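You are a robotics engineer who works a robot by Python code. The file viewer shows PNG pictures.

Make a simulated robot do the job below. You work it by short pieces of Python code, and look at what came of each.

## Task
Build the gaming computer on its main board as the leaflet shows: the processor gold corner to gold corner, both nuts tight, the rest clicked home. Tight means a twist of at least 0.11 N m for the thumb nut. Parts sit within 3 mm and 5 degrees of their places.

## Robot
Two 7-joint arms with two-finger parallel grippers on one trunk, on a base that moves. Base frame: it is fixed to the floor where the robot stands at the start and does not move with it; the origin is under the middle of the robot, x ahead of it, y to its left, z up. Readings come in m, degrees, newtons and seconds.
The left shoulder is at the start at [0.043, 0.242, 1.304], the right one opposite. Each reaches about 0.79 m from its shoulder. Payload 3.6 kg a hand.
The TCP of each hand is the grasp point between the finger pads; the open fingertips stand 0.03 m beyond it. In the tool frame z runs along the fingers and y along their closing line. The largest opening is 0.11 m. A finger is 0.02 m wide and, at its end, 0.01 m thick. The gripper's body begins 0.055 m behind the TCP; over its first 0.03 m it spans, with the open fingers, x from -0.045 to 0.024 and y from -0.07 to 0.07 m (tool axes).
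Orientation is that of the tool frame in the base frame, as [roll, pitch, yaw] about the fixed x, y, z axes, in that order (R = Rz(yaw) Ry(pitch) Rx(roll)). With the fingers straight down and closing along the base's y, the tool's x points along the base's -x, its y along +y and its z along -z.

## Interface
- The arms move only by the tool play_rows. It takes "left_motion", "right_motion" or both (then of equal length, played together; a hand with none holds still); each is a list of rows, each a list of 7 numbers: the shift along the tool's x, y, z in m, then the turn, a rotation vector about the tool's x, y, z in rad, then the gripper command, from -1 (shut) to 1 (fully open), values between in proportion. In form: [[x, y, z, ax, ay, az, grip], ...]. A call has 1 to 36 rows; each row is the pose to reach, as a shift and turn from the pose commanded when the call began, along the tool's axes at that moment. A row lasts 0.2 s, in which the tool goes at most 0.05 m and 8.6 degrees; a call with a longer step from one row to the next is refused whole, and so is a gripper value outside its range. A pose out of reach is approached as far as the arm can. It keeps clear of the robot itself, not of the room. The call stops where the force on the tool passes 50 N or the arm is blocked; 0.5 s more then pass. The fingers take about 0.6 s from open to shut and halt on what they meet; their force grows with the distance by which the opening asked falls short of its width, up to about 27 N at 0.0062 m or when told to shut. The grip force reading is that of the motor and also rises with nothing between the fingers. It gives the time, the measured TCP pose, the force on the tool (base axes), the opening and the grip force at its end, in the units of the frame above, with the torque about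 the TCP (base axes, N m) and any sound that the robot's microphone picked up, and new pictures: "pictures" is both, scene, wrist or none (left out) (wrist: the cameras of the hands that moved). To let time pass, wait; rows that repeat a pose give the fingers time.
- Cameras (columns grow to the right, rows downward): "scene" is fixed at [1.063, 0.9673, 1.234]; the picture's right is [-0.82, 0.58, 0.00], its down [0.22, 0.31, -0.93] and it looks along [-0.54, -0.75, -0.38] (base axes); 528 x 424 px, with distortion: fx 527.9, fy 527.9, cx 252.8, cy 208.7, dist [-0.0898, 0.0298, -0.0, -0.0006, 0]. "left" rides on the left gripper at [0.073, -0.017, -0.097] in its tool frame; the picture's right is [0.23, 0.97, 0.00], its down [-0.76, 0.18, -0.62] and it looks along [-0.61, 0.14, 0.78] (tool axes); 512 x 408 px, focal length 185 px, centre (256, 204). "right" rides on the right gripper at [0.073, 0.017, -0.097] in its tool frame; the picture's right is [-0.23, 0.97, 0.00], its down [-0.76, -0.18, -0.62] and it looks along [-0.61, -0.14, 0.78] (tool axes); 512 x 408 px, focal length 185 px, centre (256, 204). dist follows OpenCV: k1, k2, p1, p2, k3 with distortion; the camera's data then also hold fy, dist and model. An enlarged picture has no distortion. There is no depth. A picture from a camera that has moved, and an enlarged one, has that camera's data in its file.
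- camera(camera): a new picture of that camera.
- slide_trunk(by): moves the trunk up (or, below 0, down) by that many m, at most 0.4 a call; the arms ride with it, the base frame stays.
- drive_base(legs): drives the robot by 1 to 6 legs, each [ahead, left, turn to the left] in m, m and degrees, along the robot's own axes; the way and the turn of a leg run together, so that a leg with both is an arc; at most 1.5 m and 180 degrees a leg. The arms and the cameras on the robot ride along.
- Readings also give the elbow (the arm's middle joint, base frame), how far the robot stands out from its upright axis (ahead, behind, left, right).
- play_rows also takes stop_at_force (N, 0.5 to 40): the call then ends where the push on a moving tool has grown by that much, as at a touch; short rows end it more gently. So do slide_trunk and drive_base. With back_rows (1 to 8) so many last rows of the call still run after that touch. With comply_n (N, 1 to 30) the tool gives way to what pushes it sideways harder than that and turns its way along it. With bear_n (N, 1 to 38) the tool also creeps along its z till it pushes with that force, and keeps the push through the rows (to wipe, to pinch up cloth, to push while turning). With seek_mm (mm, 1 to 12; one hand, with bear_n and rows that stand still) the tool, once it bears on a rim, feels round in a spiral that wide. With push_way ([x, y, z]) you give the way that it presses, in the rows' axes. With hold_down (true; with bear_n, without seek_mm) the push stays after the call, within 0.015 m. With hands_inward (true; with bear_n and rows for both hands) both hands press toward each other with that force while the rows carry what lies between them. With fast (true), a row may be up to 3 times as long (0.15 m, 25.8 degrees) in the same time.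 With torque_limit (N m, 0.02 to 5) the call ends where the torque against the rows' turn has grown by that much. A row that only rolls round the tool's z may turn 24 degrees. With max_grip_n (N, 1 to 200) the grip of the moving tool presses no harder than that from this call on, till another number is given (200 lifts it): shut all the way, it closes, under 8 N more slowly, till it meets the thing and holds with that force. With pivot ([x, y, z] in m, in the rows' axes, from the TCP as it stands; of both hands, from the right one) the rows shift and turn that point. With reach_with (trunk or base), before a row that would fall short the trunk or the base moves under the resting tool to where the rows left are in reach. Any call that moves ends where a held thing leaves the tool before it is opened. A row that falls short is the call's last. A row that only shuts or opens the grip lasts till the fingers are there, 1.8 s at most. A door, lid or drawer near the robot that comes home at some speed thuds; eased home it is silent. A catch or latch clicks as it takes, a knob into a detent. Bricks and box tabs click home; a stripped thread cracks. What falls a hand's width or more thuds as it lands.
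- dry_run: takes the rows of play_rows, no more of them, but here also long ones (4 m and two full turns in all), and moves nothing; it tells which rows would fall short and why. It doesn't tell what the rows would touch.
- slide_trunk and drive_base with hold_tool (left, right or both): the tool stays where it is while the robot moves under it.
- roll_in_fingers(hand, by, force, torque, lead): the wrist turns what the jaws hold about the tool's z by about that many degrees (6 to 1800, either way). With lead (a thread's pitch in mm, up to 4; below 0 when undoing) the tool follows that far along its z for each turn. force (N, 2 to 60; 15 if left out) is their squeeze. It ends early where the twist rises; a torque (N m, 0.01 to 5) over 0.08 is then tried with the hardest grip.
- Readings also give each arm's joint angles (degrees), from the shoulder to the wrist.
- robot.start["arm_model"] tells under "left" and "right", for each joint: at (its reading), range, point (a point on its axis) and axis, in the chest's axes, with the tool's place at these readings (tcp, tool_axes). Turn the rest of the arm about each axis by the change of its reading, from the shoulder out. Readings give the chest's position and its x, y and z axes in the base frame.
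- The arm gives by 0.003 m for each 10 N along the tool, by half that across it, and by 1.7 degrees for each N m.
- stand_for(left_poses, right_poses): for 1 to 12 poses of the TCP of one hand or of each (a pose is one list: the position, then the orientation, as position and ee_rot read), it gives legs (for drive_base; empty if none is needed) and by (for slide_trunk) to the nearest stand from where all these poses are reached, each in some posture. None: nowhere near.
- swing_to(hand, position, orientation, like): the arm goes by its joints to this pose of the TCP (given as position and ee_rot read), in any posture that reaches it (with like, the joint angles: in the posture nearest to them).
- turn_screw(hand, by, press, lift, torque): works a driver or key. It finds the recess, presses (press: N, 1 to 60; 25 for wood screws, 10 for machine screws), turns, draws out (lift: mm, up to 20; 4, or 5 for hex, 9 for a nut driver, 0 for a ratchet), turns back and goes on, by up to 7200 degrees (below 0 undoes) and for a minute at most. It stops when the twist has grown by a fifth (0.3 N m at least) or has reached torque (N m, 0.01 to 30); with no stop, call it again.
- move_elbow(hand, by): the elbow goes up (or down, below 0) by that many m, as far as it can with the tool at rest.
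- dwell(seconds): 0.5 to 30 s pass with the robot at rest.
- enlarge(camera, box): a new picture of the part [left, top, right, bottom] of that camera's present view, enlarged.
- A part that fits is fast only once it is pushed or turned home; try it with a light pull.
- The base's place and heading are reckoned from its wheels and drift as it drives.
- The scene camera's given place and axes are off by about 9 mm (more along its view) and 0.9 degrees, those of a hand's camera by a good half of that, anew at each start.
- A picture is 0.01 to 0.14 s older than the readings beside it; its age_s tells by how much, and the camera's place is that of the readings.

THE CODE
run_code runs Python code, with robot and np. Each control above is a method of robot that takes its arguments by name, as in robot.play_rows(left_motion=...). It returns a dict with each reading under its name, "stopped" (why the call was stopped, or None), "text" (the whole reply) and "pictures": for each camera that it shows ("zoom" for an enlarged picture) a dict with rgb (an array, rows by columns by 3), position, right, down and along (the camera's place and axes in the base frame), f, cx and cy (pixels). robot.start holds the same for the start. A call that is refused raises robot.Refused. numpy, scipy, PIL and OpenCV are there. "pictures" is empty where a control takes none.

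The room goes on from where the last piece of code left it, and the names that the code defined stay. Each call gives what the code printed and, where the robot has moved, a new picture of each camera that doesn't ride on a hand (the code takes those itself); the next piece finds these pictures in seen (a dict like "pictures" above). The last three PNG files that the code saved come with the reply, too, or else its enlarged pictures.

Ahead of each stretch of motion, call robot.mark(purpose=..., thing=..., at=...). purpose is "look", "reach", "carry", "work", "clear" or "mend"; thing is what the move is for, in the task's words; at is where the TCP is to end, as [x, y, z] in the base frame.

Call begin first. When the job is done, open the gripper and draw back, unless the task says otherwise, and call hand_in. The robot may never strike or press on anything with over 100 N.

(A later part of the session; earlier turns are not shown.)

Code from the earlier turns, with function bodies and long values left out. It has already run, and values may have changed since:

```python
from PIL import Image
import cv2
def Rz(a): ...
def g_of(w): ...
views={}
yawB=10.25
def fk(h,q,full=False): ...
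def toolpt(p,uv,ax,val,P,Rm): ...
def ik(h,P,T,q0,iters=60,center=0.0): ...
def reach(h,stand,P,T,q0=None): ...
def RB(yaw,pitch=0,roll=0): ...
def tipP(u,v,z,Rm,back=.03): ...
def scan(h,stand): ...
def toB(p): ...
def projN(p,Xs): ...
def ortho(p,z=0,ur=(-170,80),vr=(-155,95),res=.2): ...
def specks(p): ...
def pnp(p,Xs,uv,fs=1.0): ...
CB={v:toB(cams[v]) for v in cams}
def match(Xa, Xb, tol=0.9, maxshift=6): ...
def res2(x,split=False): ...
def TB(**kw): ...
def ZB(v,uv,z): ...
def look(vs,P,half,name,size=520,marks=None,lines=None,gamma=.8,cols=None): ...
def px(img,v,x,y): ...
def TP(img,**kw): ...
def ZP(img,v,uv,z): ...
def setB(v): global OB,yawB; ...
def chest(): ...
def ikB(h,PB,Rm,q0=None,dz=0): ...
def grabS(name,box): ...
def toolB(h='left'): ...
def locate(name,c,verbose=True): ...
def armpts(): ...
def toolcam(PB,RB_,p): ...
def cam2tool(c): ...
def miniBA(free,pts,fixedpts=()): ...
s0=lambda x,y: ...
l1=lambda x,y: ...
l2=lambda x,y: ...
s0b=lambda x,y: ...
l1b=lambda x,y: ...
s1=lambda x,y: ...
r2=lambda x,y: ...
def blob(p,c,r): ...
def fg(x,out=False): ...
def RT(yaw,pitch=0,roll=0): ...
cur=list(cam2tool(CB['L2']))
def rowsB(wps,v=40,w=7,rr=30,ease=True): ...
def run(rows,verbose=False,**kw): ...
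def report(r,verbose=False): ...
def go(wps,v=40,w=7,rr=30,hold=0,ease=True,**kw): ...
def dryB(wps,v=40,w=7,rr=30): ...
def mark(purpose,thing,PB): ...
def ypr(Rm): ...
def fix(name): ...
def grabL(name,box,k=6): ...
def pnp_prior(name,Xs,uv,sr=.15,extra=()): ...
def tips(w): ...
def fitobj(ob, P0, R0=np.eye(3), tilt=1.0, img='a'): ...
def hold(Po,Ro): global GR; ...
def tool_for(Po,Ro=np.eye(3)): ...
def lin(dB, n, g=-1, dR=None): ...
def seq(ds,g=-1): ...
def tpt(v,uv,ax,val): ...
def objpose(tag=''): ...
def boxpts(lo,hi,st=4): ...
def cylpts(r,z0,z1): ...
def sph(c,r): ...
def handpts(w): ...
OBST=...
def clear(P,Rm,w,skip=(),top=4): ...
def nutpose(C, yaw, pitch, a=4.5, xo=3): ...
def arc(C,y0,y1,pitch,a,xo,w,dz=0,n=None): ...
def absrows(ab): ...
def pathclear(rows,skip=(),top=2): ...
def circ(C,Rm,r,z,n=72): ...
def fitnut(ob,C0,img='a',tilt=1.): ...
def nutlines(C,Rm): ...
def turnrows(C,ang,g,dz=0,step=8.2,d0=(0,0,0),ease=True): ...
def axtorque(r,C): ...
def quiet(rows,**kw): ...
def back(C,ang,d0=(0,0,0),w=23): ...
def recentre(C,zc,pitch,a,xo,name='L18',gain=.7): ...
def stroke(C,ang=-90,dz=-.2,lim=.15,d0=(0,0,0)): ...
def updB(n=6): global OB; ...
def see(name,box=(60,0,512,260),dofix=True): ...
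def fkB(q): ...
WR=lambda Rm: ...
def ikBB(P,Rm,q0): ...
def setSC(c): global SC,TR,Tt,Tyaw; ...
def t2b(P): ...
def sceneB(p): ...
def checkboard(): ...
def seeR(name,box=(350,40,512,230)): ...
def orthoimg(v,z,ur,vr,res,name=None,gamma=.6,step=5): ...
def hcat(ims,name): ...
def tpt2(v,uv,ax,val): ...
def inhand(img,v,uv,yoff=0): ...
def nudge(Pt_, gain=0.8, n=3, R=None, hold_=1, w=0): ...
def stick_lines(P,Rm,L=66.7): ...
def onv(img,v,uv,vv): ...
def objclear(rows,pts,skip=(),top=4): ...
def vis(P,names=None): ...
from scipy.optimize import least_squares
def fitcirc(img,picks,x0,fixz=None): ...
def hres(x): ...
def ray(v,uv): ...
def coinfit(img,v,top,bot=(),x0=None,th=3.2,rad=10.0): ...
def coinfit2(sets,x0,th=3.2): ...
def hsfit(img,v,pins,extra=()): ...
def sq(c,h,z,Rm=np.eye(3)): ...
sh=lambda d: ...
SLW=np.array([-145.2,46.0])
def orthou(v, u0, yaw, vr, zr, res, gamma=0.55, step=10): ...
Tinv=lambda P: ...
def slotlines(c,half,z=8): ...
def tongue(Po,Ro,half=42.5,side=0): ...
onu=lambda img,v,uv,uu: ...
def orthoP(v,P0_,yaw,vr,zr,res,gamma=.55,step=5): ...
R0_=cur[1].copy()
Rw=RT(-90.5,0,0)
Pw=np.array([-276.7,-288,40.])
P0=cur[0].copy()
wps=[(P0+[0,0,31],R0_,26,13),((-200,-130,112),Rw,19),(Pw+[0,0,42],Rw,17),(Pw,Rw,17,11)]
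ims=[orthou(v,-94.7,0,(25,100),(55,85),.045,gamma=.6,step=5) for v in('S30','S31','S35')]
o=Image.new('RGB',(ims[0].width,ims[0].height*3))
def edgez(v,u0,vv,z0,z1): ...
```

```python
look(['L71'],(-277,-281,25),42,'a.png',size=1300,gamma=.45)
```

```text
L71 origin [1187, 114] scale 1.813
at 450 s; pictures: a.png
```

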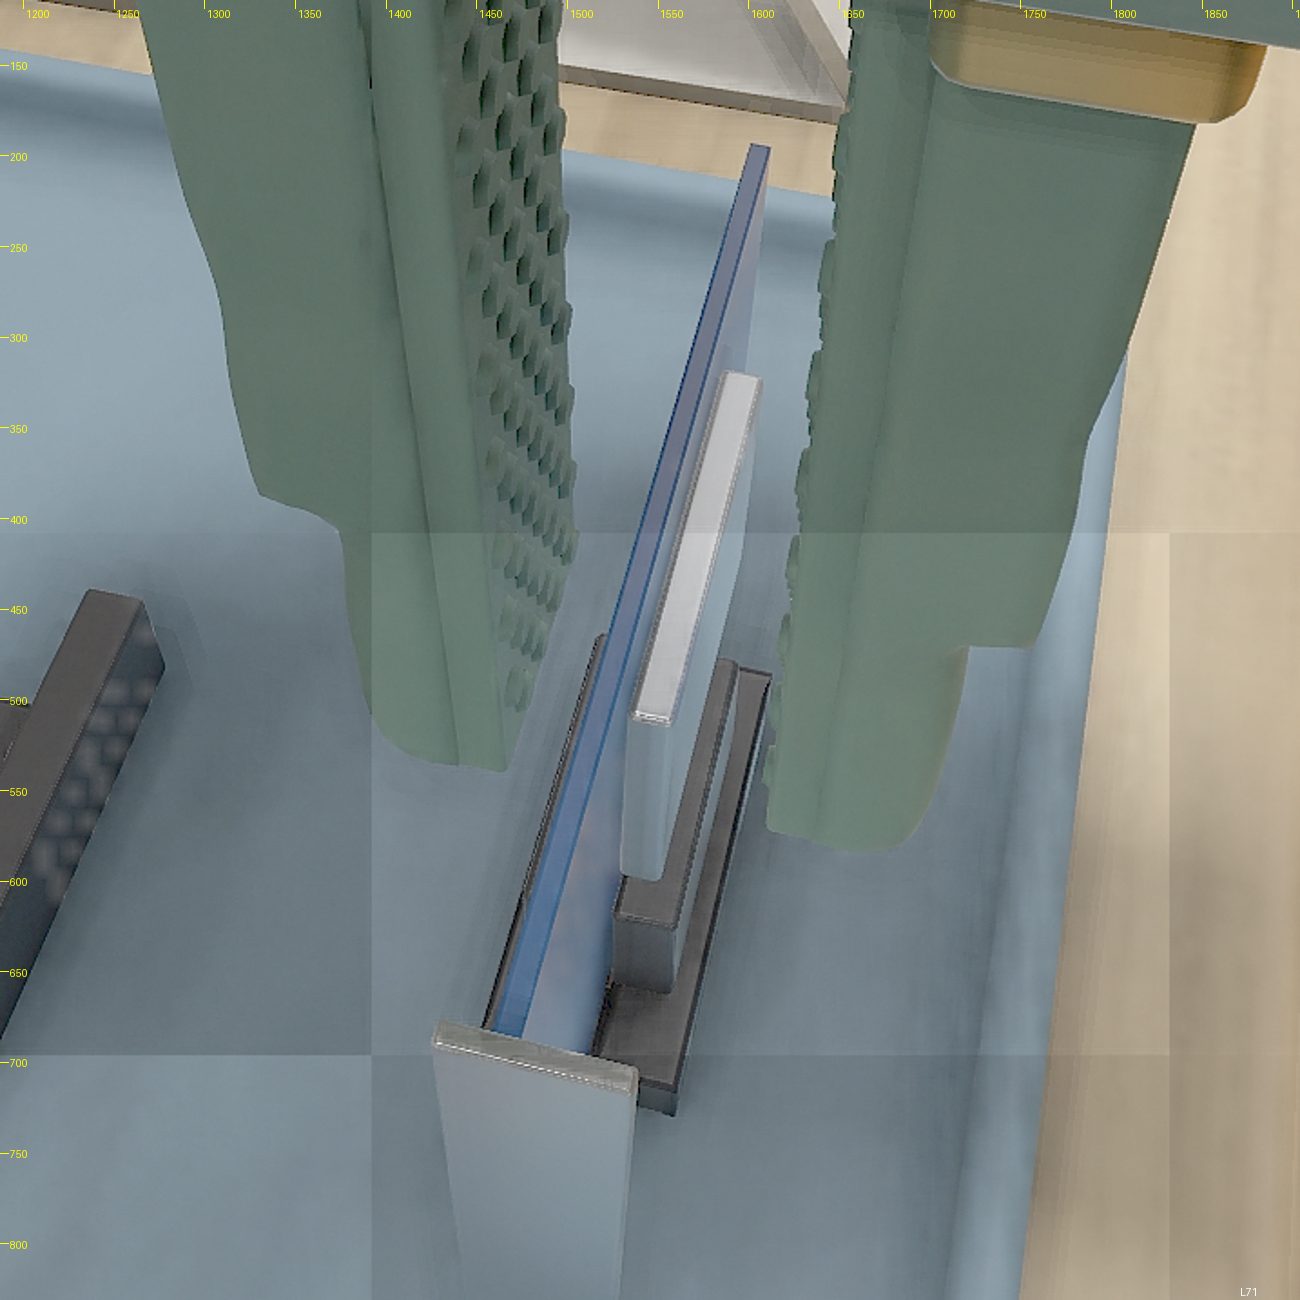

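```python
Xk=np.array([(-275.55,-321.3,29.7),(-273.3,-247.1,41.8),(-283.4,-247.0,41.6)]);Uk=np.array([px('a','L71',*x) for x in((760,146),(437,1033),(637,1081))])
s=least_squares(lambda d:np.r_[(projN(toolcam(cur[0]+d[:3],Rz(d[3])@cur[1],views['L71']),Xk)-Uk).ravel(),d[3]*2],[0,0,0,0]);print(s.x.round(2),s.fun.round(1))
cur[0]=cur[0]+s.x[:3];cur[1]=Rz(s.x[3])@cur[1];CB['L71']=toolcam(*cur,views['L71']);print(cur[0],ypr(cur[1]))
print('shield',[ZP('a','L71',x,21).round(2) for x in((628,717),(672,725),(721,371),(762,379))],'pcb',[ZP('a','L71',x,29.7).round(2) for x in((490,1028),(522,1038),(751,144),(770,147))])
```

```text
[ 0.53  0.02 -1.88  0.22] [-0.3  0.8 -2.  -1.2  2.1  0.7  0.4]
[-276.1661 -287.9777   38.1153] [-90.28   0.    -0.  ]
shield [array([-275.81, -277.13,   21.  ]), array([-278.69, -277.21,   21.  ]), array([-275.92, -306.68,   21.  ]), array([-278.99, -306.63,   21.  ])] pcb [array([-274.  , -252.22,   29.7 ]), array([-275.81, -252.08,   29.7 ]), array([-274.87, -321.51,   29.7 ]), array([-276.3 , -321.52,   29.7 ])]
at 450 s; pictures: none, as the robot has not moved
```

```python
r=run(seq([(-.2,0.2,0)],g=g_of(.011))+seq([(-.2,0.2,0)]*3))
grabL('L72',[60,0,512,260]);look(['L72'],(-277,-281,25),42,'a.png',size=1300,gamma=.45)
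grabS('S36',[240,180,320,260]);look(['S34','S36'],(-276,-286,15),48,'b.png',size=800,gamma=.6)
```

```text
t 451.2 stopped: None | read [-274.1 -290.    37.8] est [-276.4 -287.8   38.1] F [-1.   1.1  0.1] T [ 0.03  0.04 -0.03] w 0.004 gf 26.7 q [50.3, 28.5, -89.3, 101.4, 77.4, -94.5, 45.6] elbow [-212.  -17.  302.]
L72 origin [1187, 101] scale 1.793
S34 origin [121, 89] scale 2.712
S36 origin [121, 89] scale 2.712
at 451 s; pictures: scene, a.png, b.png
```

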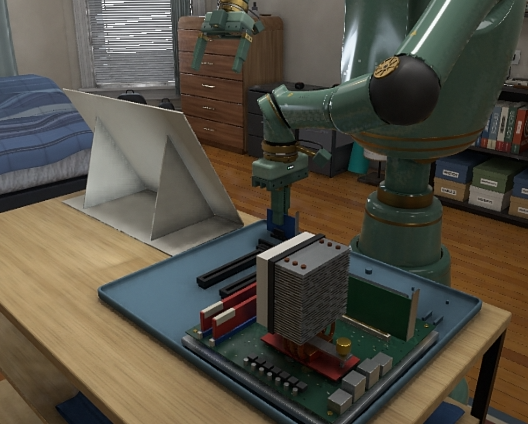

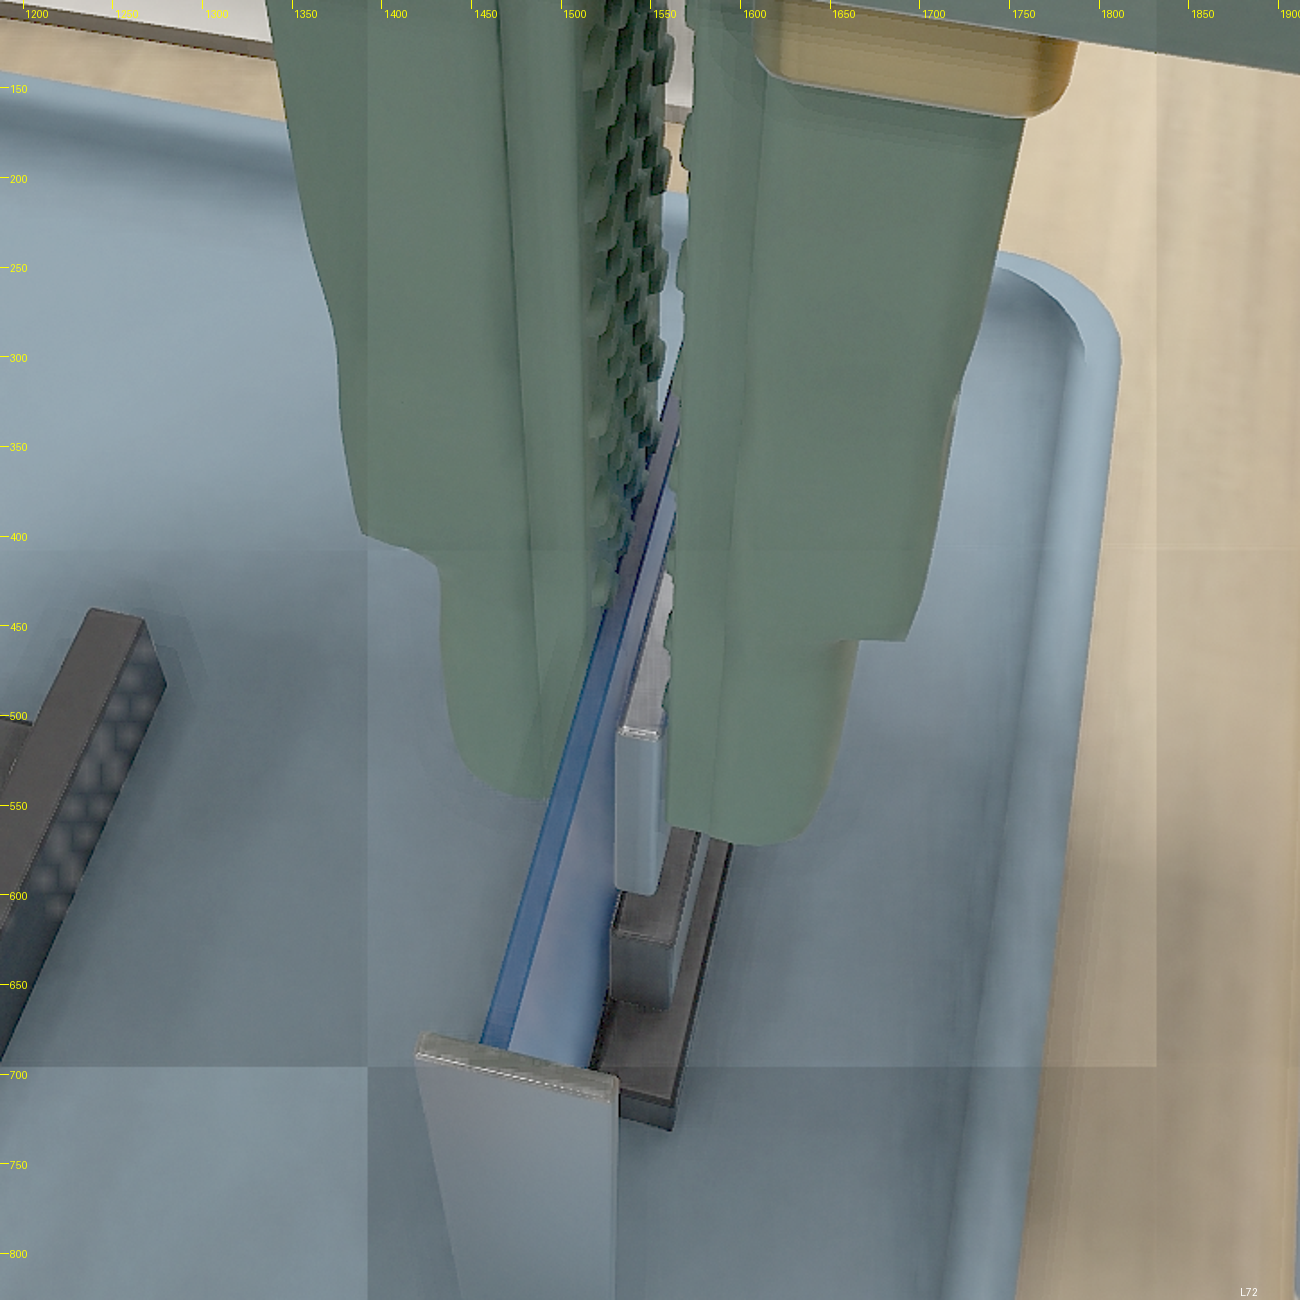

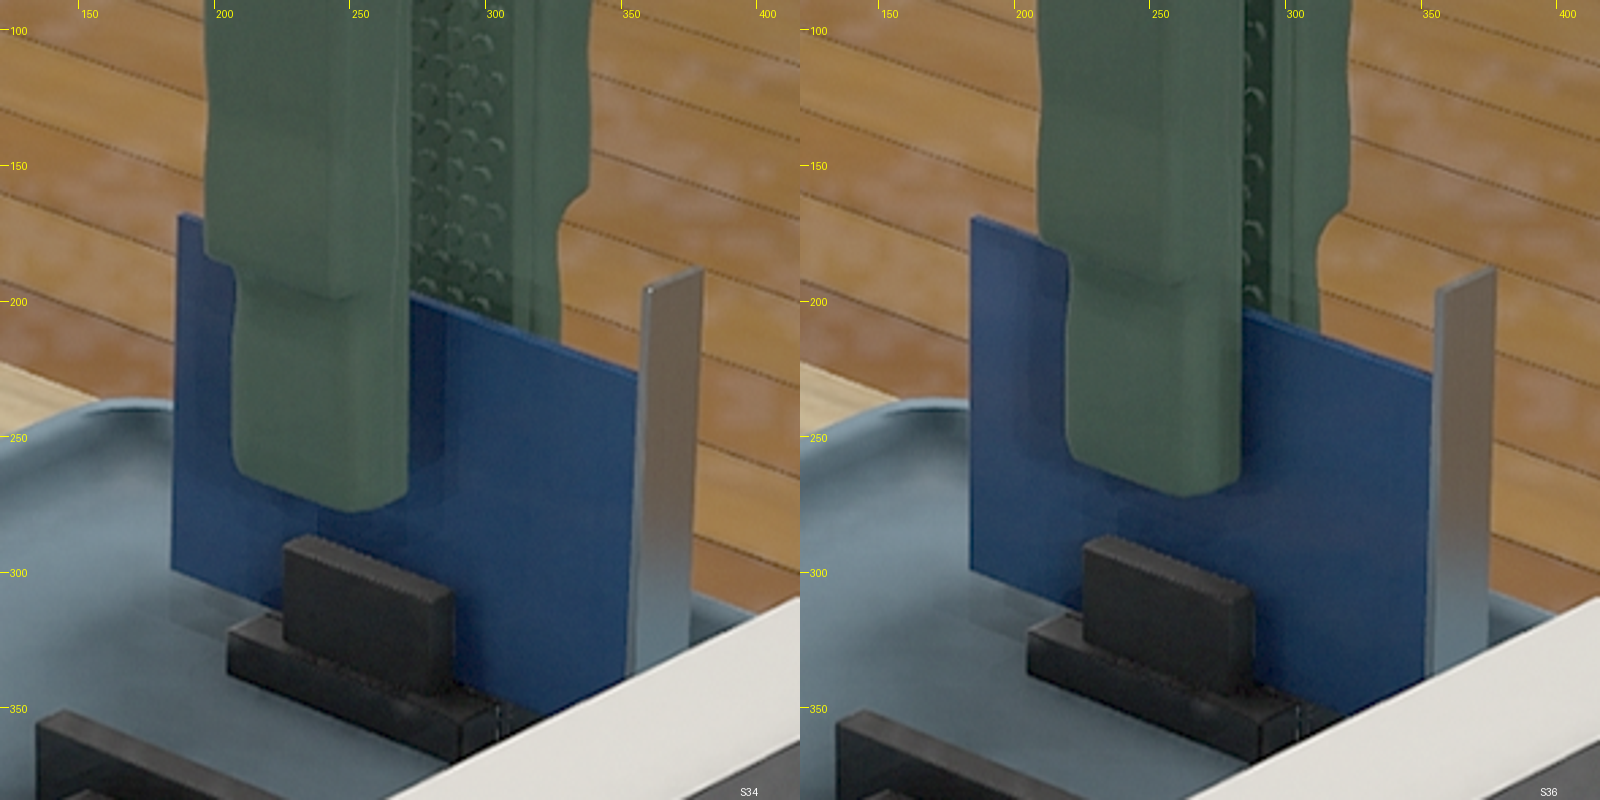

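```python
Po=cur[0]+cur[1]@np.array([0.7,1.5,61.9]);hold(Po,cur[1]@RT(-90,0,0).T)
Ph,Rt=tool_for((*SLW,13.5));print(Ph,ypr(Rt))
wifi=np.concatenate([boxpts((-.8,-11,0),(.8,11,7),2),boxpts((-4,-34,6.7),(.8,39,53.5),2),boxpts((-9,39,6.7),(1.6,40.3,65.6),2)])
OBST['coin']=((-157.5,-72,0),(-133,-48,5.5))
wps=[(cur[0]+[0,0,46],cur[1],0,12),((-195,-90,102),Rt,0),(Ph+[-2,-2,22],Rt,0),(Ph,Rt,0,8)]
rows=rowsB(wps,v=38,rr=20);HELD=4
objclear(rows,wifi,skip=('floor','wifiT','wifiB'));pathclear(rows,skip=('wifiT','wifiB'),top=3);d=robot.dry_run(left_motion=rows)['text'];print(len(rows),d)
mark('carry','blue card',Ph)
if 'every row' in d:
    r=run(rows+[rows[-1]]);see('L73');objpose()
    look(['L73'],(-147,62,25),42,'a.png',size=1100,gamma=.5)
    seeR('R24',box=(380,40,512,200));look(['R24'],(-145,46,14),28,'b.png',size=1000,gamma=.6)
    grabS('S37',[330,260,450,365]);orthou('S37',-92.35,0,(-10,95),(0,30),.06).save('c.png');print([edgez('S37',-92.7,vv,8.2,12) for vv in(5,20,35,52)])
```

```text
in hand [ 0.7  1.5 61.9]
[-146.7   45.3   75.4] [-90.  -0.  -0.]
load [(28.3, 'rim', 0), (28.3, 'rim', 0), (28.8, 'rim', 1), (30.1, 'rim', 1), (32.6, 'rim', 2), (35.8, 'rim', 2), (39.7, 'rim', 3), (44.0, 'rim', 3), (49.0, 'rim', 4), (50.7, 'gpuH', 4), (47.2, 'gpuH', 5), (44.6, 'gpuH', 5), (42.9, 'gpuH', 6), (42.4, 'gpuH', 6), (43.2, 'gpuH', 7), (44.8, 'gpuH', 7), (50.5, 'gpuH', 8), (54.5, 'board', 8), (50.6, 'board', 9), (47.0, 'hs', 9), (41.6, 'hs', 10), (40.2, 'hs', 10), (39.0, 'hs', 11), (36.4, 'coin', 11), (37.5, 'board', 12), (35.8, 'pcieS', 12), (28.7, 'pcieS', 13), (27.3, 'pcieS', 13), (24.2, 'pcieS', 14), (21.0, 'pcieS', 14), (17.2, 'pcieS', 15), (13.3, 'pcieS', 15), (10.6, 'pcieS', 16), (7.8, 'pcieS', 16), (6.7, 'pcieS', 17), (5.5, 'pcieS', 17)]
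clearance [(21.1, 'shank', 'gpu', 17), (21.7, 'shank', 'gpu', 16), (24.0, 'shank', 'gpu', 15), (26.3, 'tips', 'gpu', 14), (29.7, 'tips', 'gpu', 13)]
18 every row is in reach
t 455.3 stopped: None | read [-148.1   43.5   76.1] est [-146.7   45.3   75.4] F [-0.5 -0.5 -0.9] T [-0.   -0.01  0.02] w 0.004 gf 26.4 q [42.7, 84.3, -83.5, 110.3, 82.6, -60.6, -9.2] elbow [-266.  227.  448.]
L73 specks 23 median err 0.08 spread [155. 168.]
seen [-145.83   45.24   76.99] [-90.39  -0.51   0.17] est was [-146.7   45.3   75.4] [-90.  -0.  -0.]
 object [-144.51   46.48   15.09] [ 0.51  0.17 -0.39]
L73 origin [1229, 367] scale 1.809
R24 specks 21 median err 0.09 spread [116. 174.]
R24 origin [-18, 541] scale 7.194
[np.float64(9.18), np.float64(9.32), np.float64(9.54), np.float64(9.82)]
at 455 s; pictures: scene, a.png, b.png, c.png
```

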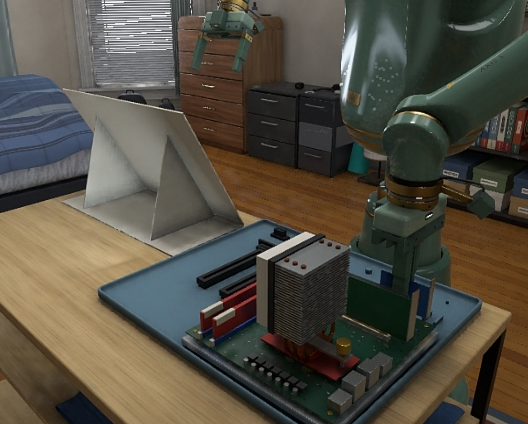

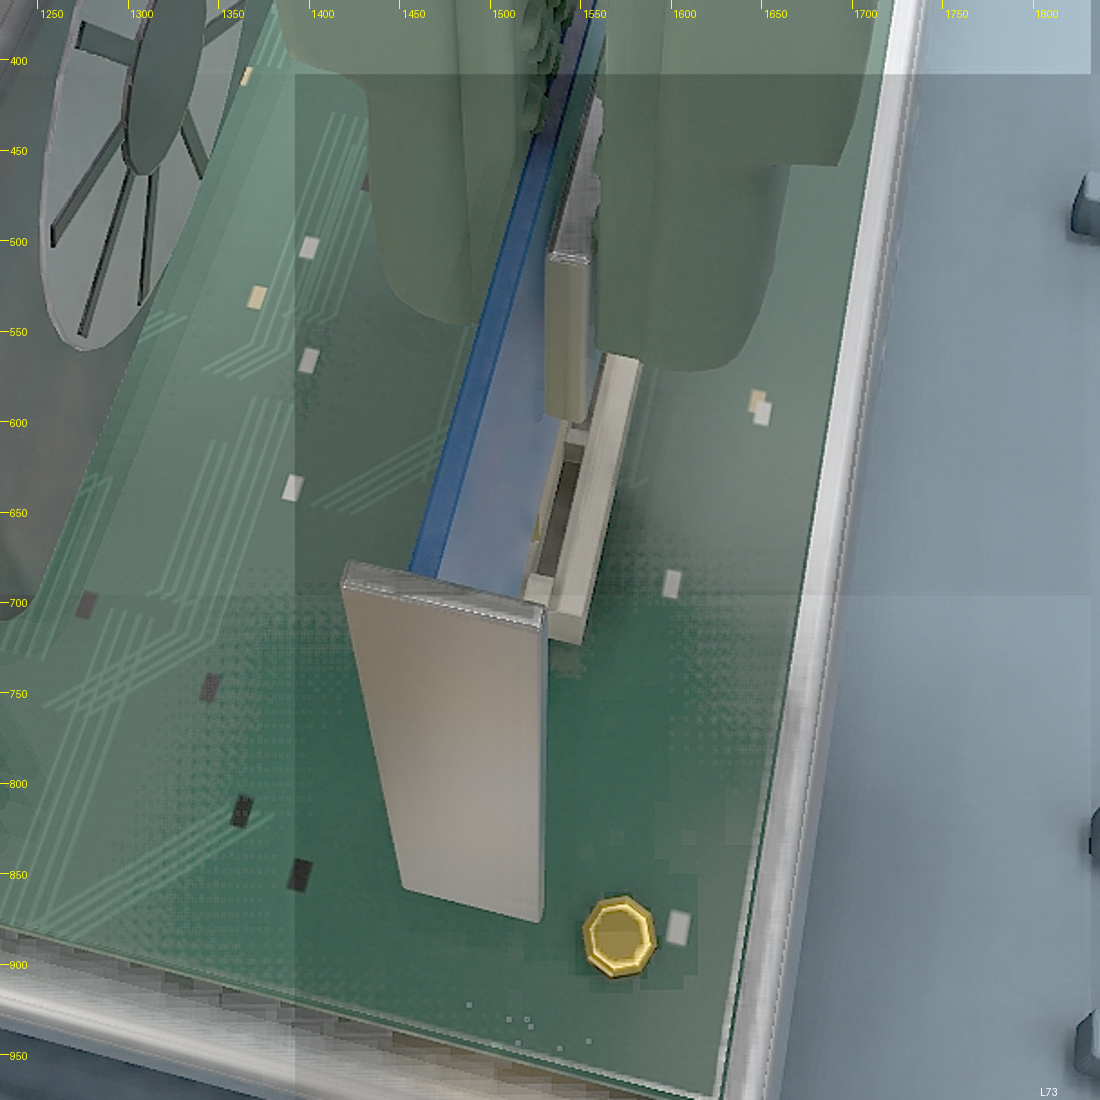

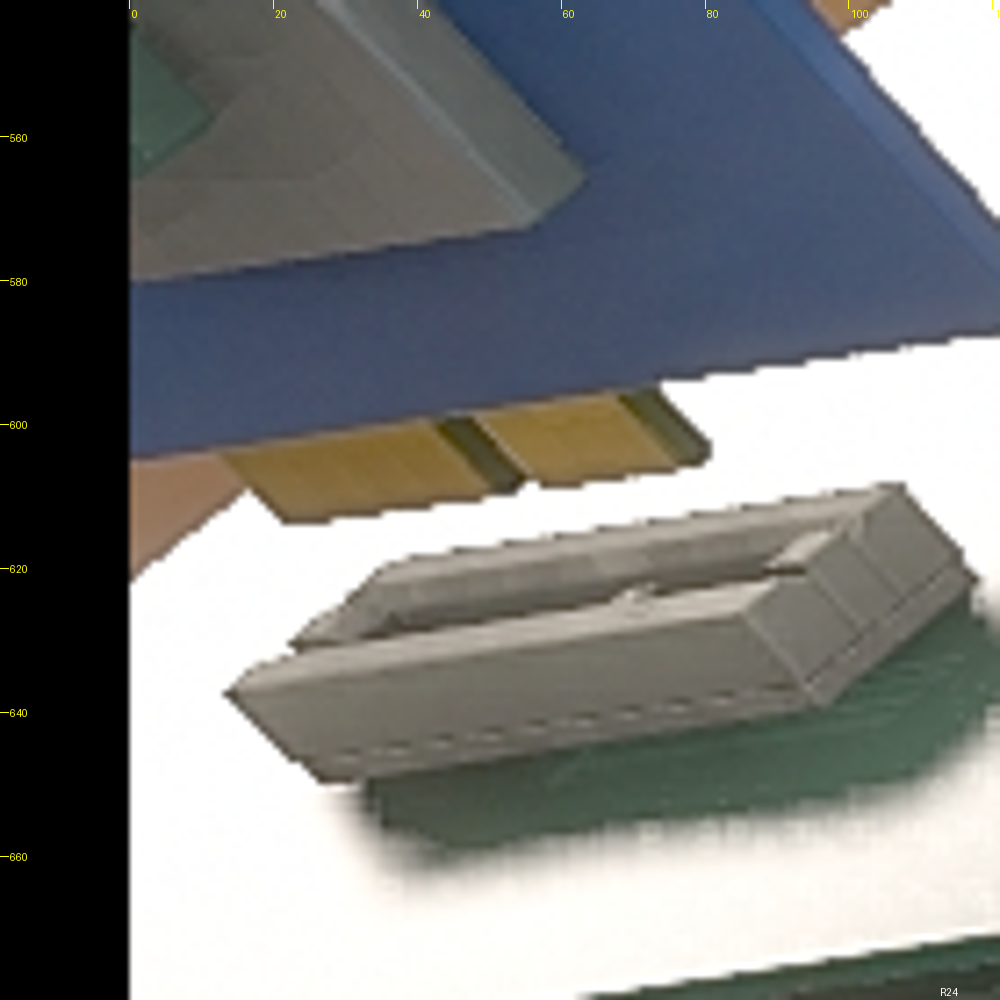

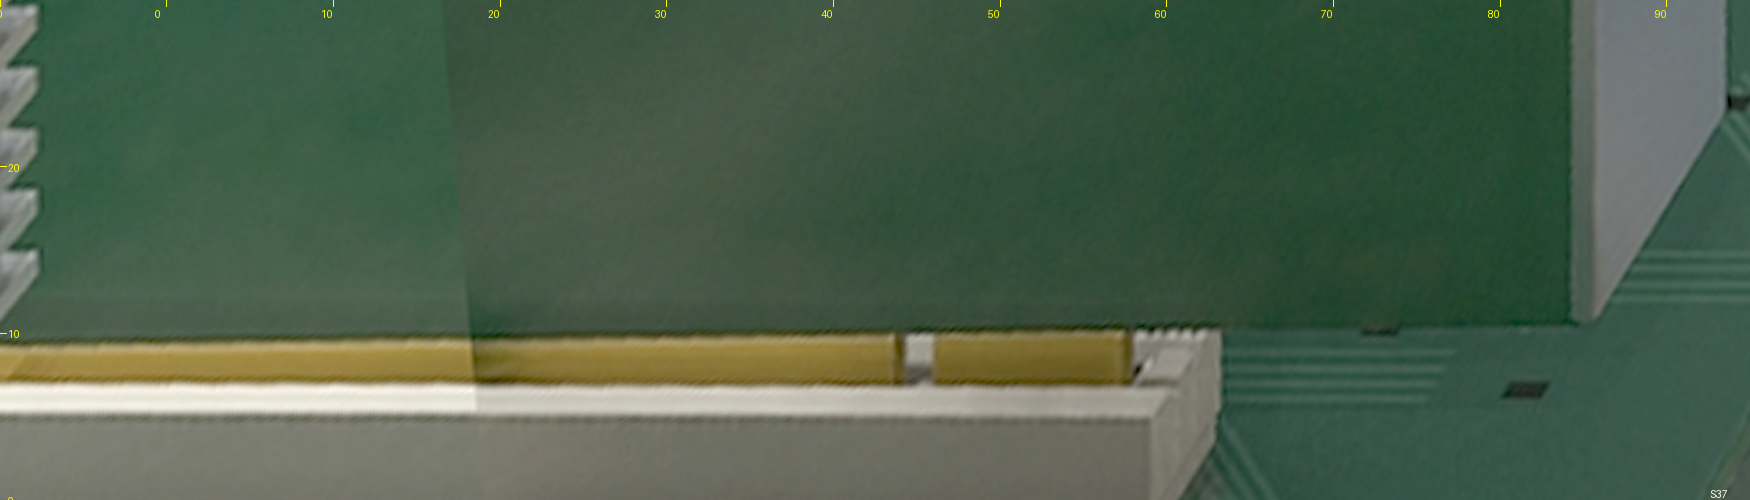

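```python
print('R slot',[ZP('b','R24',x,8).round(2) for x in((225,692),(742,612),(902,484),(392,562))])
print('tri left corner',TB(L73=px('a','L73',538,543),R24=px('b','R24',283,524)))
for uu in(-145.3,): print('R tongue',[onu('b','R24',x,uu) for x in((283,524),(503,495),(545,490),(680,468))])
Po,Ro=objpose()
print('L slot',[ZP('a','L73',x,8).round(2) for x in((584,619),(640,359))])
print('L pcb top',[ZP('a','L73',x,Po[2]+53.5).round(2) for x in((410,570),(439,577),(520,170),(545,172))],(Po+Ro@np.array([0,36,53.5])).round(2))
print('L pcb bottom near edge',[ZP('a','L73',x,Po[2]+6.7).round(2) for x in((520,590),(562,425))],'tongue corner',ZP('a','L73',(538,543),Po[2]).round(2))
print('L bracket bottom',[ZP('a','L73',x,Po[2]+6.7).round(2) for x in((403,888),(540,921))],'top',[ZP('a','L73',x,Po[2]+65.6).round(2) for x in((342,587),(543,631))])
look(['L73'],(-145,52,12),10,'c.png',size=900,gamma=.7)
```

```text
R slot [array([-149.31,   59.79,    8.  ]), array([-149.31,   31.39,    8.  ]), array([-141.5 ,   31.22,    8.  ]), array([-141.43,   59.77,    8.  ])]
tri left corner (array([-144.76,   57.64,   14.83]), array([0.12, 0.12]))
R tongue [array([-145.3 ,   56.47,   15.45]), array([-145.3 ,   44.59,   15.1 ]), array([-145.3 ,   42.34,   14.99]), array([-145.3 ,   34.85,   15.07])]
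 object [-144.51   46.48   15.09] [ 0.51  0.17 -0.39]
L slot [array([-149.46,   60.58,    8.  ]), array([-149.33,   36.36,    8.  ])]
L pcb top [array([-143.45,   81.09,   68.59]), array([-145.06,   81.11,   68.59]), array([-143.35,   55.39,   68.59]), array([-144.88,   55.18,   68.59])] [-144.1    82.     68.91]
L pcb bottom near edge [array([-145.01,   64.28,   21.79]), array([-145.16,   50.31,   21.79])] tongue corner [-144.89   57.8    15.09]
L bracket bottom [array([-141.95,   86.84,   21.79]), array([-151.85,   86.76,   21.79])] top [array([-142.36,   86.86,   80.69]), array([-152.12,   86.75,   80.69])]
L73 origin [1470, 573] scale 6.923
at 455 s; pictures: c.png
```

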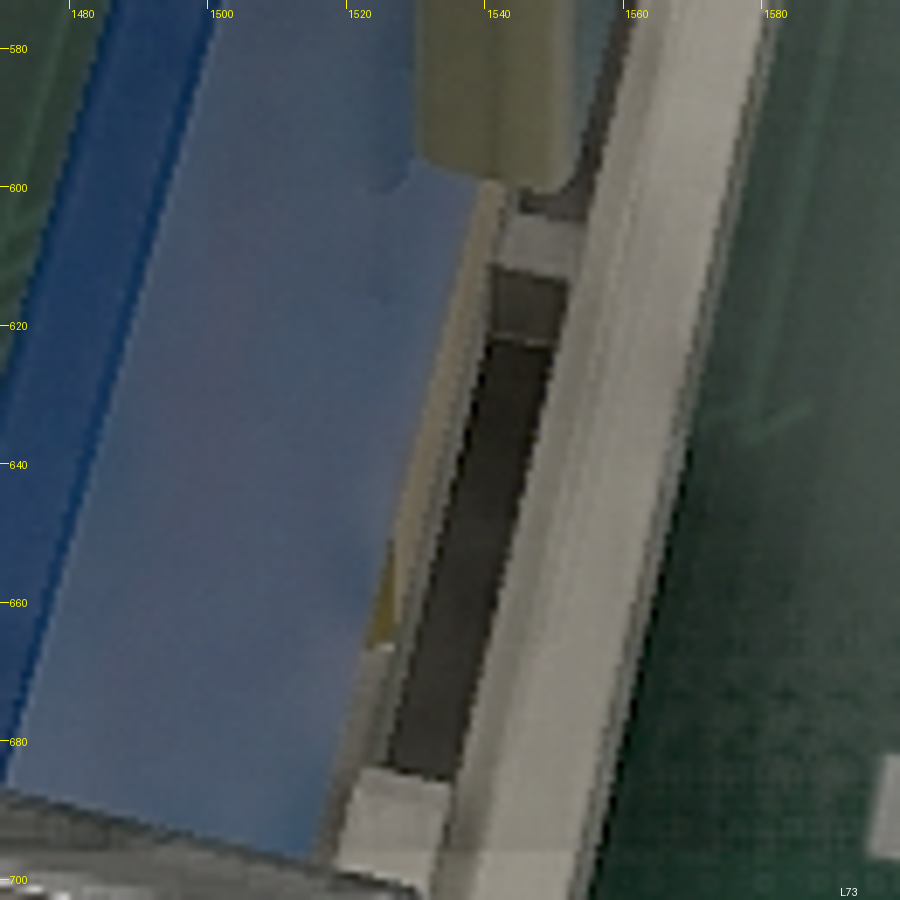

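```python
hold(np.array([-144.38,46.55,15.05]),Ro);SLW=np.array([-145.25,46.05])
nudge((*SLW,9.6),gain=.8,n=4)
see('L74');objpose()
look(['L74'],(-145,52,10),12,'a.png',size=800,gamma=.7)
seeR('R25',box=(380,40,512,200));look(['R25'],(-145,46,12),22,'b.png',size=800,gamma=.6)
```

```text
in hand [ 0.77  1.63 61.94]
t 456.6 stopped: None | read [-148.    43.7   70.3] est [-146.7   45.3   71.5] F [-2.4  0.2  0.8] T [ 0.02  0.1  -0.05] w 0.004 gf 27.3 q [42.2, 83.9, -83.7, 109.5, 82.5, -59.0, -9.8] elbow [-265.  224.  451.]
L74 specks 19 median err 0.12 spread [148. 160.]
seen [-146.56   44.64   71.91] [-89.9    0.22   0.35] est was [-146.67   45.27   71.54] [-90.08  -0.1    0.03]
 object [-145.31   45.17    9.96] [-0.22  0.35  0.1 ]
L74 origin [1447, 557] scale 5.031
R25 specks 21 median err 0.07 spread [116. 174.]
R25 origin [0, 560] scale 7.339
at 457 s; pictures: scene, a.png, b.png
```

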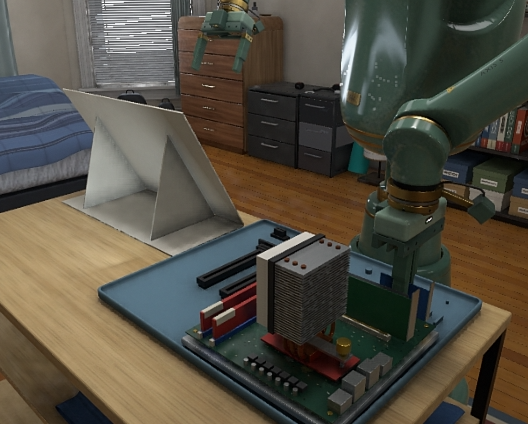

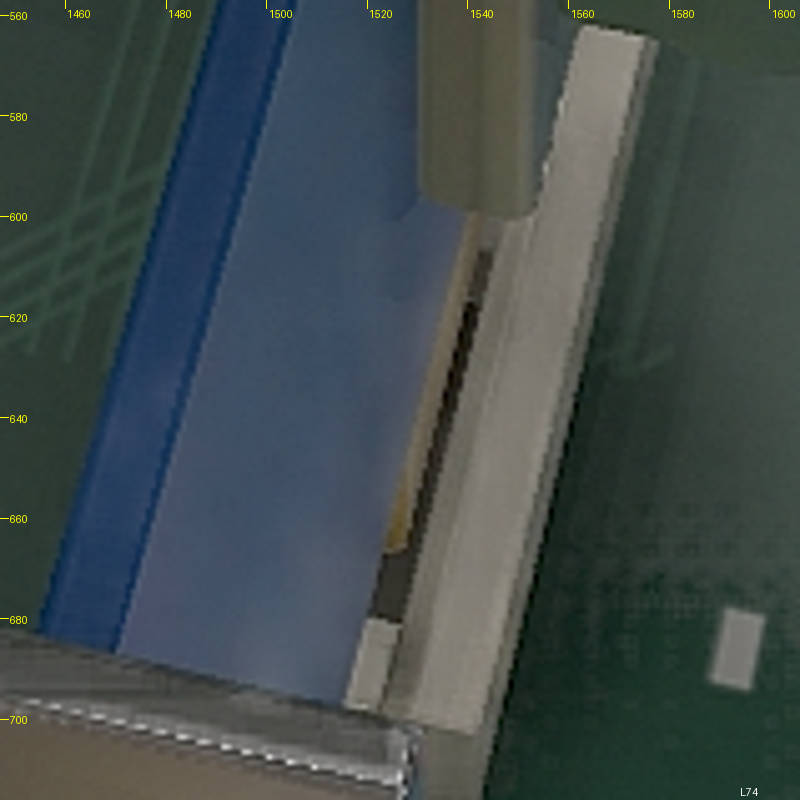

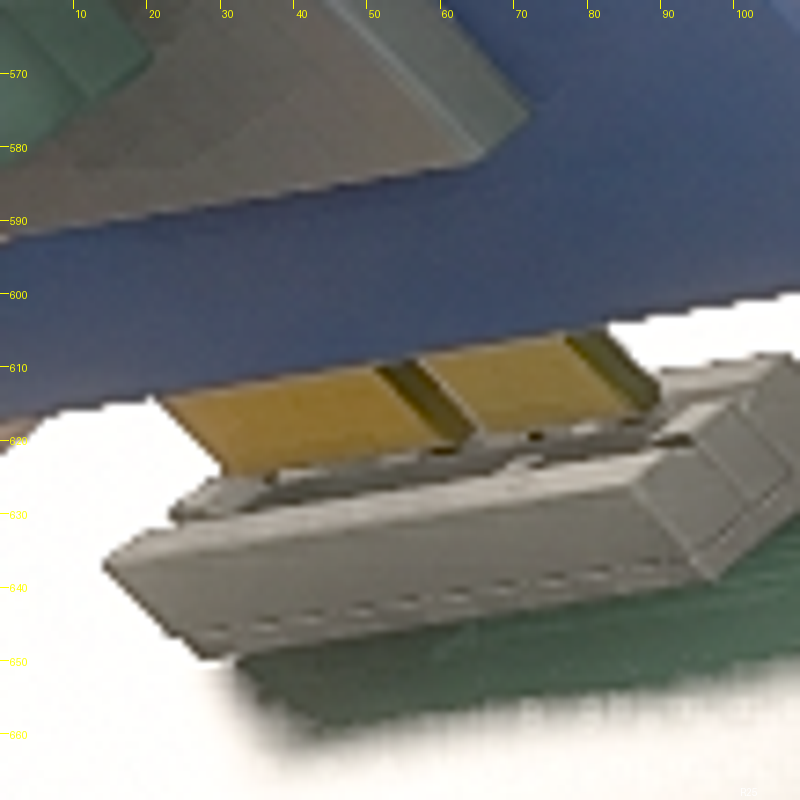

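```python
print(Rz(-yawB)@r['left_mean force'] if 'left_mean force' in r else None)
r=run(seq([(-.2,.2,.8),(-.4,.6,1.2),(-.4,.6,1.2),(-.4,.6,1.2),(-.4,.6,1.2)]));print(Rz(-yawB)@r['left_mean force'])
see('L75');objpose()
look(['L75'],(-145,52,10),12,'a.png',size=800,gamma=.7)
```

```text
None
t 457.6 stopped: None | read [-147.7   44.5   71. ] est [-147.    45.2   73.1] F [-0.5  0.8 -1.7] T [0.   0.01 0.02] w 0.004 gf 27.5 q [42.1, 84.2, -83.7, 109.8, 82.1, -58.9, -9.5] elbow [-268.  230.  446.]
[-0.026  0.025 -0.44 ]
L75 specks 19 median err 0.12 spread [148. 160.]
seen [-146.97   45.24   72.71] [-89.88   0.24   0.19] est was [-146.96   45.24   73.11] [-89.9    0.22   0.35]
 object [-145.55   45.76   10.76] [-0.24  0.19  0.12]
L75 origin [1447, 556] scale 5.063
at 458 s; pictures: scene, a.png
```

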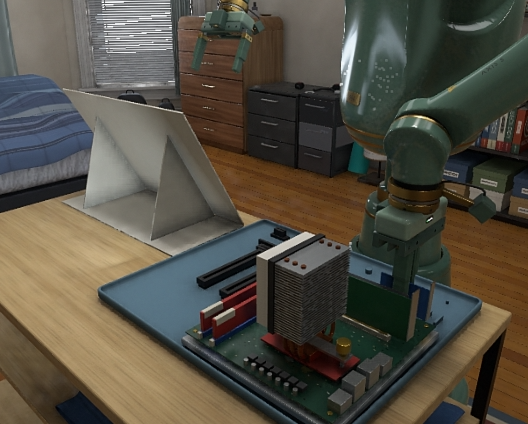

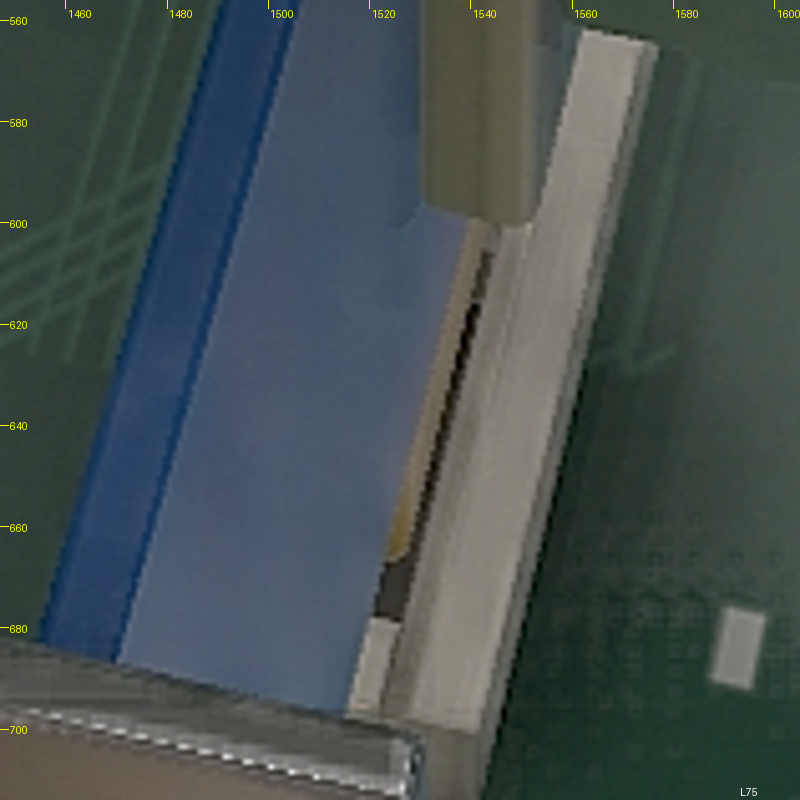

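```python
mark('work','blue card',cur[0]+[0.3,0.3,-8.5])
r=run(seq([(.05,.4,-.8),(.1,.5,-1.7),(.1,.5,-2.6),(.1,.5,-2.6),(.1,.5,-2.6)]));print(Rz(-yawB)@r['left_mean force'])
see('L76');objpose()
look(['L76'],(-145,52,10),12,'a.png',size=800,gamma=.7)
```

```text
t 458.7 stopped: None | read [-148.5   45.1   69.4] est [-146.9   45.7   70.1] F [-1.6 -0.8  1.6] T [-0.02  0.15 -0.03] w 0.004 gf 26.9 q [42.0, 83.9, -83.7, 109.2, 82.6, -58.7, -10.2] elbow [-263.  226.  451.]
[-1.8573 -0.7853  2.3   ]
L76 specks 19 median err 0.13 spread [148. 160.]
seen [-146.51   45.59   70.95] [-89.9    0.29   0.4 ] est was [-146.87   45.74   70.11] [-89.88   0.24   0.19]
 object [-145.32   46.05    8.99] [-0.29  0.4   0.09]
L76 origin [1448, 549] scale 5.000
at 459 s; pictures: scene, a.png
```

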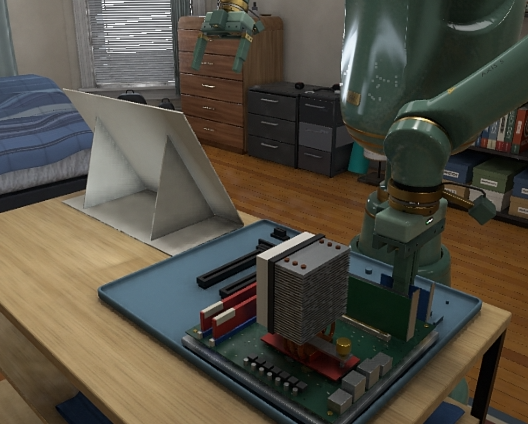

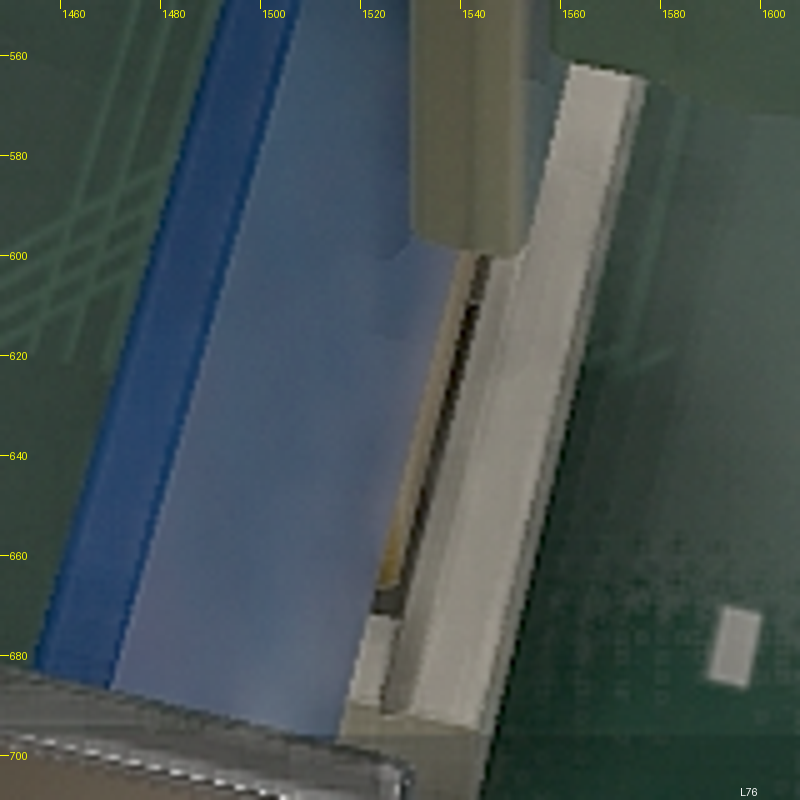

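```python
r=run(seq([(-.7,0,-.5)]*10),bear_n=20)
see('L77');objpose()
look(['L77'],(-147,62,25),42,'a.png',size=900,gamma=.5)
seeR('R26',box=(380,40,512,200));look(['R26'],(-145,40,14),30,'b.png',size=900,gamma=.6)
```

```text
(pose taken from the reading)
t 460.9 stopped: None | read [-148.   44.   64.] est [-148.   44.   64.] F [-2.7 -0.1 22.6] T [ 0.09  0.15 -0.02] w 0.004 gf 27.4 q [41.4, 83.0, -83.9, 108.2, 81.4, -57.8, -10.0] elbow [-268.  225.  445.]
heard: snap
L77 specks 17 median err 0.08 spread [137. 153.]
seen [-146.91   45.78   64.88] [-89.91   0.14   0.02] est was [-148.03   43.96   64.01] [-89.34   0.3    0.1 ]
 object [-145.31   46.4     2.94] [-0.14  0.02  0.09]
L77 origin [1201, 309] scale 1.389
R26 specks 21 median err 0.07 spread [116. 174.]
R26 origin [-5, 533] scale 6.040
at 461 s; pictures: scene, a.png, b.png
```

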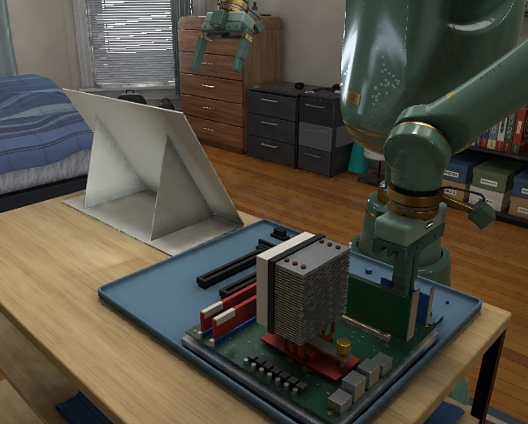

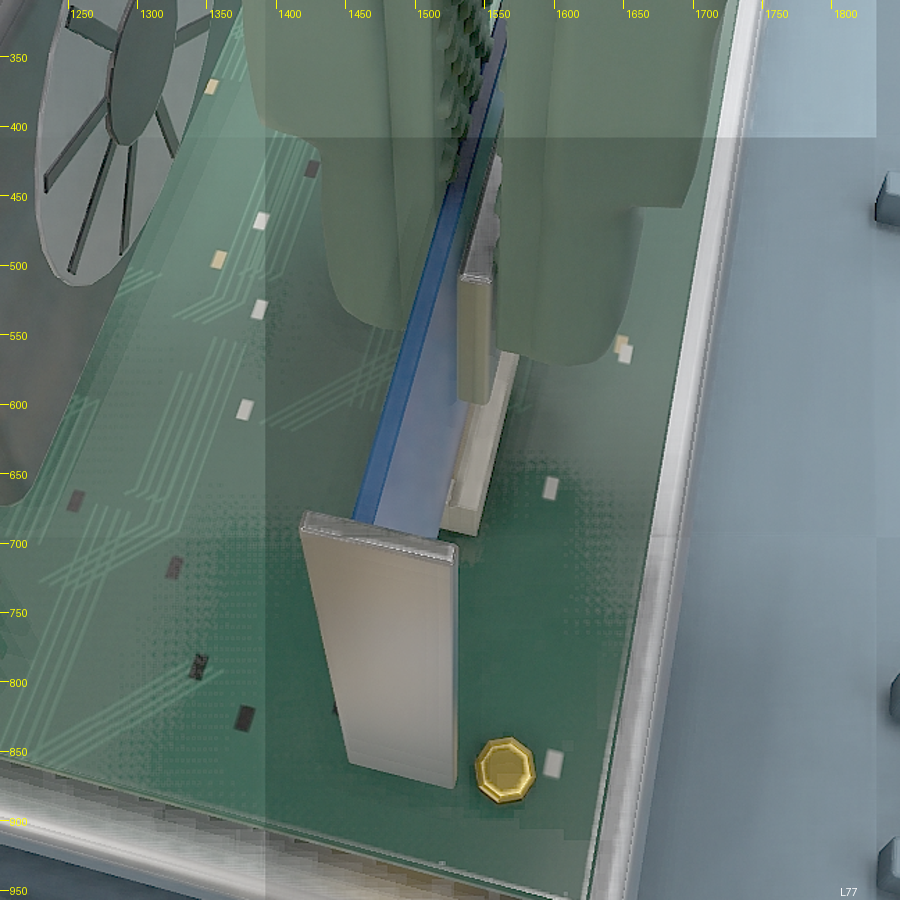

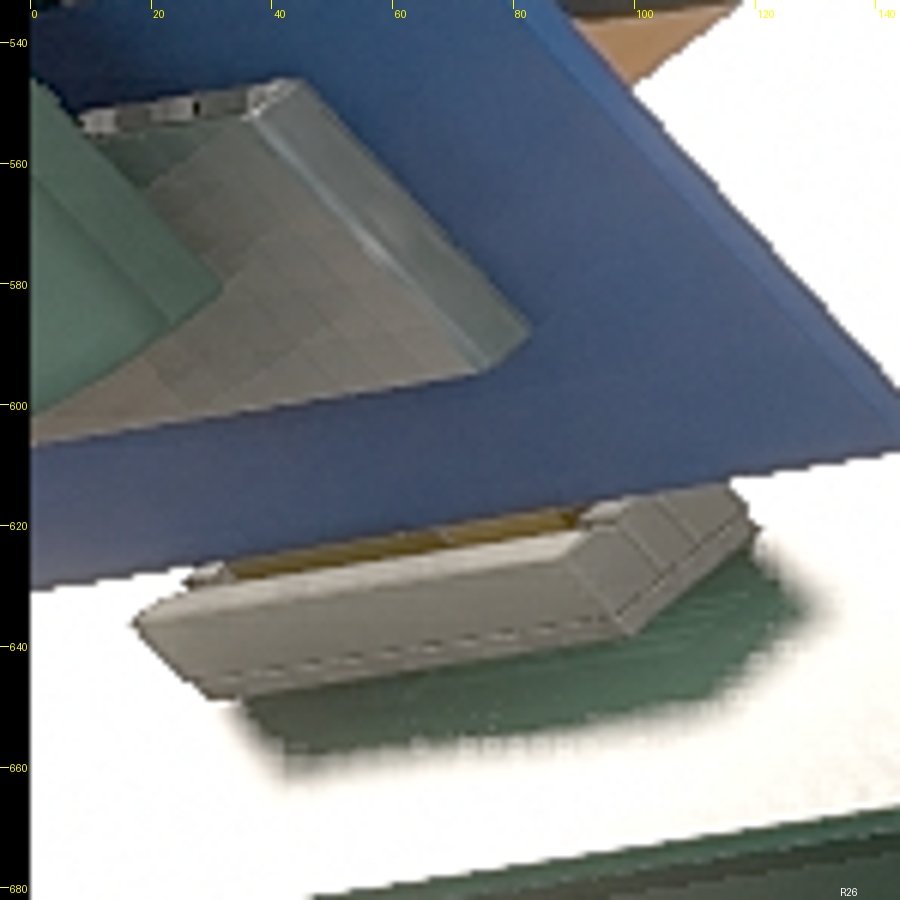

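```python
P0=cur[0].copy()
d=21.5/2.6+1.5
r=quiet([[0,0,-d*s/1000,0,0,0,-1] for s in(.25,.5,.75,1,1,1)]);Fm=Rz(-yawB)@r['left_mean force'];print(d,Fm)
cur[0]=P0
see('L78');objpose()
grabS('S38',[330,260,450,365]);print([edgez('S38',-92.7,vv,8.2,12) for vv in(5,20,35,52)])
a=orthoimg('L78',70.5,(-112,-84),(0,92),.07,gamma=.45,step=5);a.save('a.png')
Image.fromarray(CB['L78']['rgb'][::2,::2]).save('b.png')
```

```text
9.769230769230768 [-0.5853 -1.1144 -4.62  ]
L78 specks 17 median err 0.09 spread [137. 153.]
seen [-146.66   45.95   65.01] [-89.91   0.28   0.28] est was [-146.91   45.78   64.88] [-89.91   0.14   0.02]
 object [-145.35   46.42    3.06] [-0.28  0.28  0.09]
[np.float64(9.18), np.float64(9.32), np.float64(9.54), np.float64(9.82)]
at 462 s; pictures: scene, a.png, b.png
```

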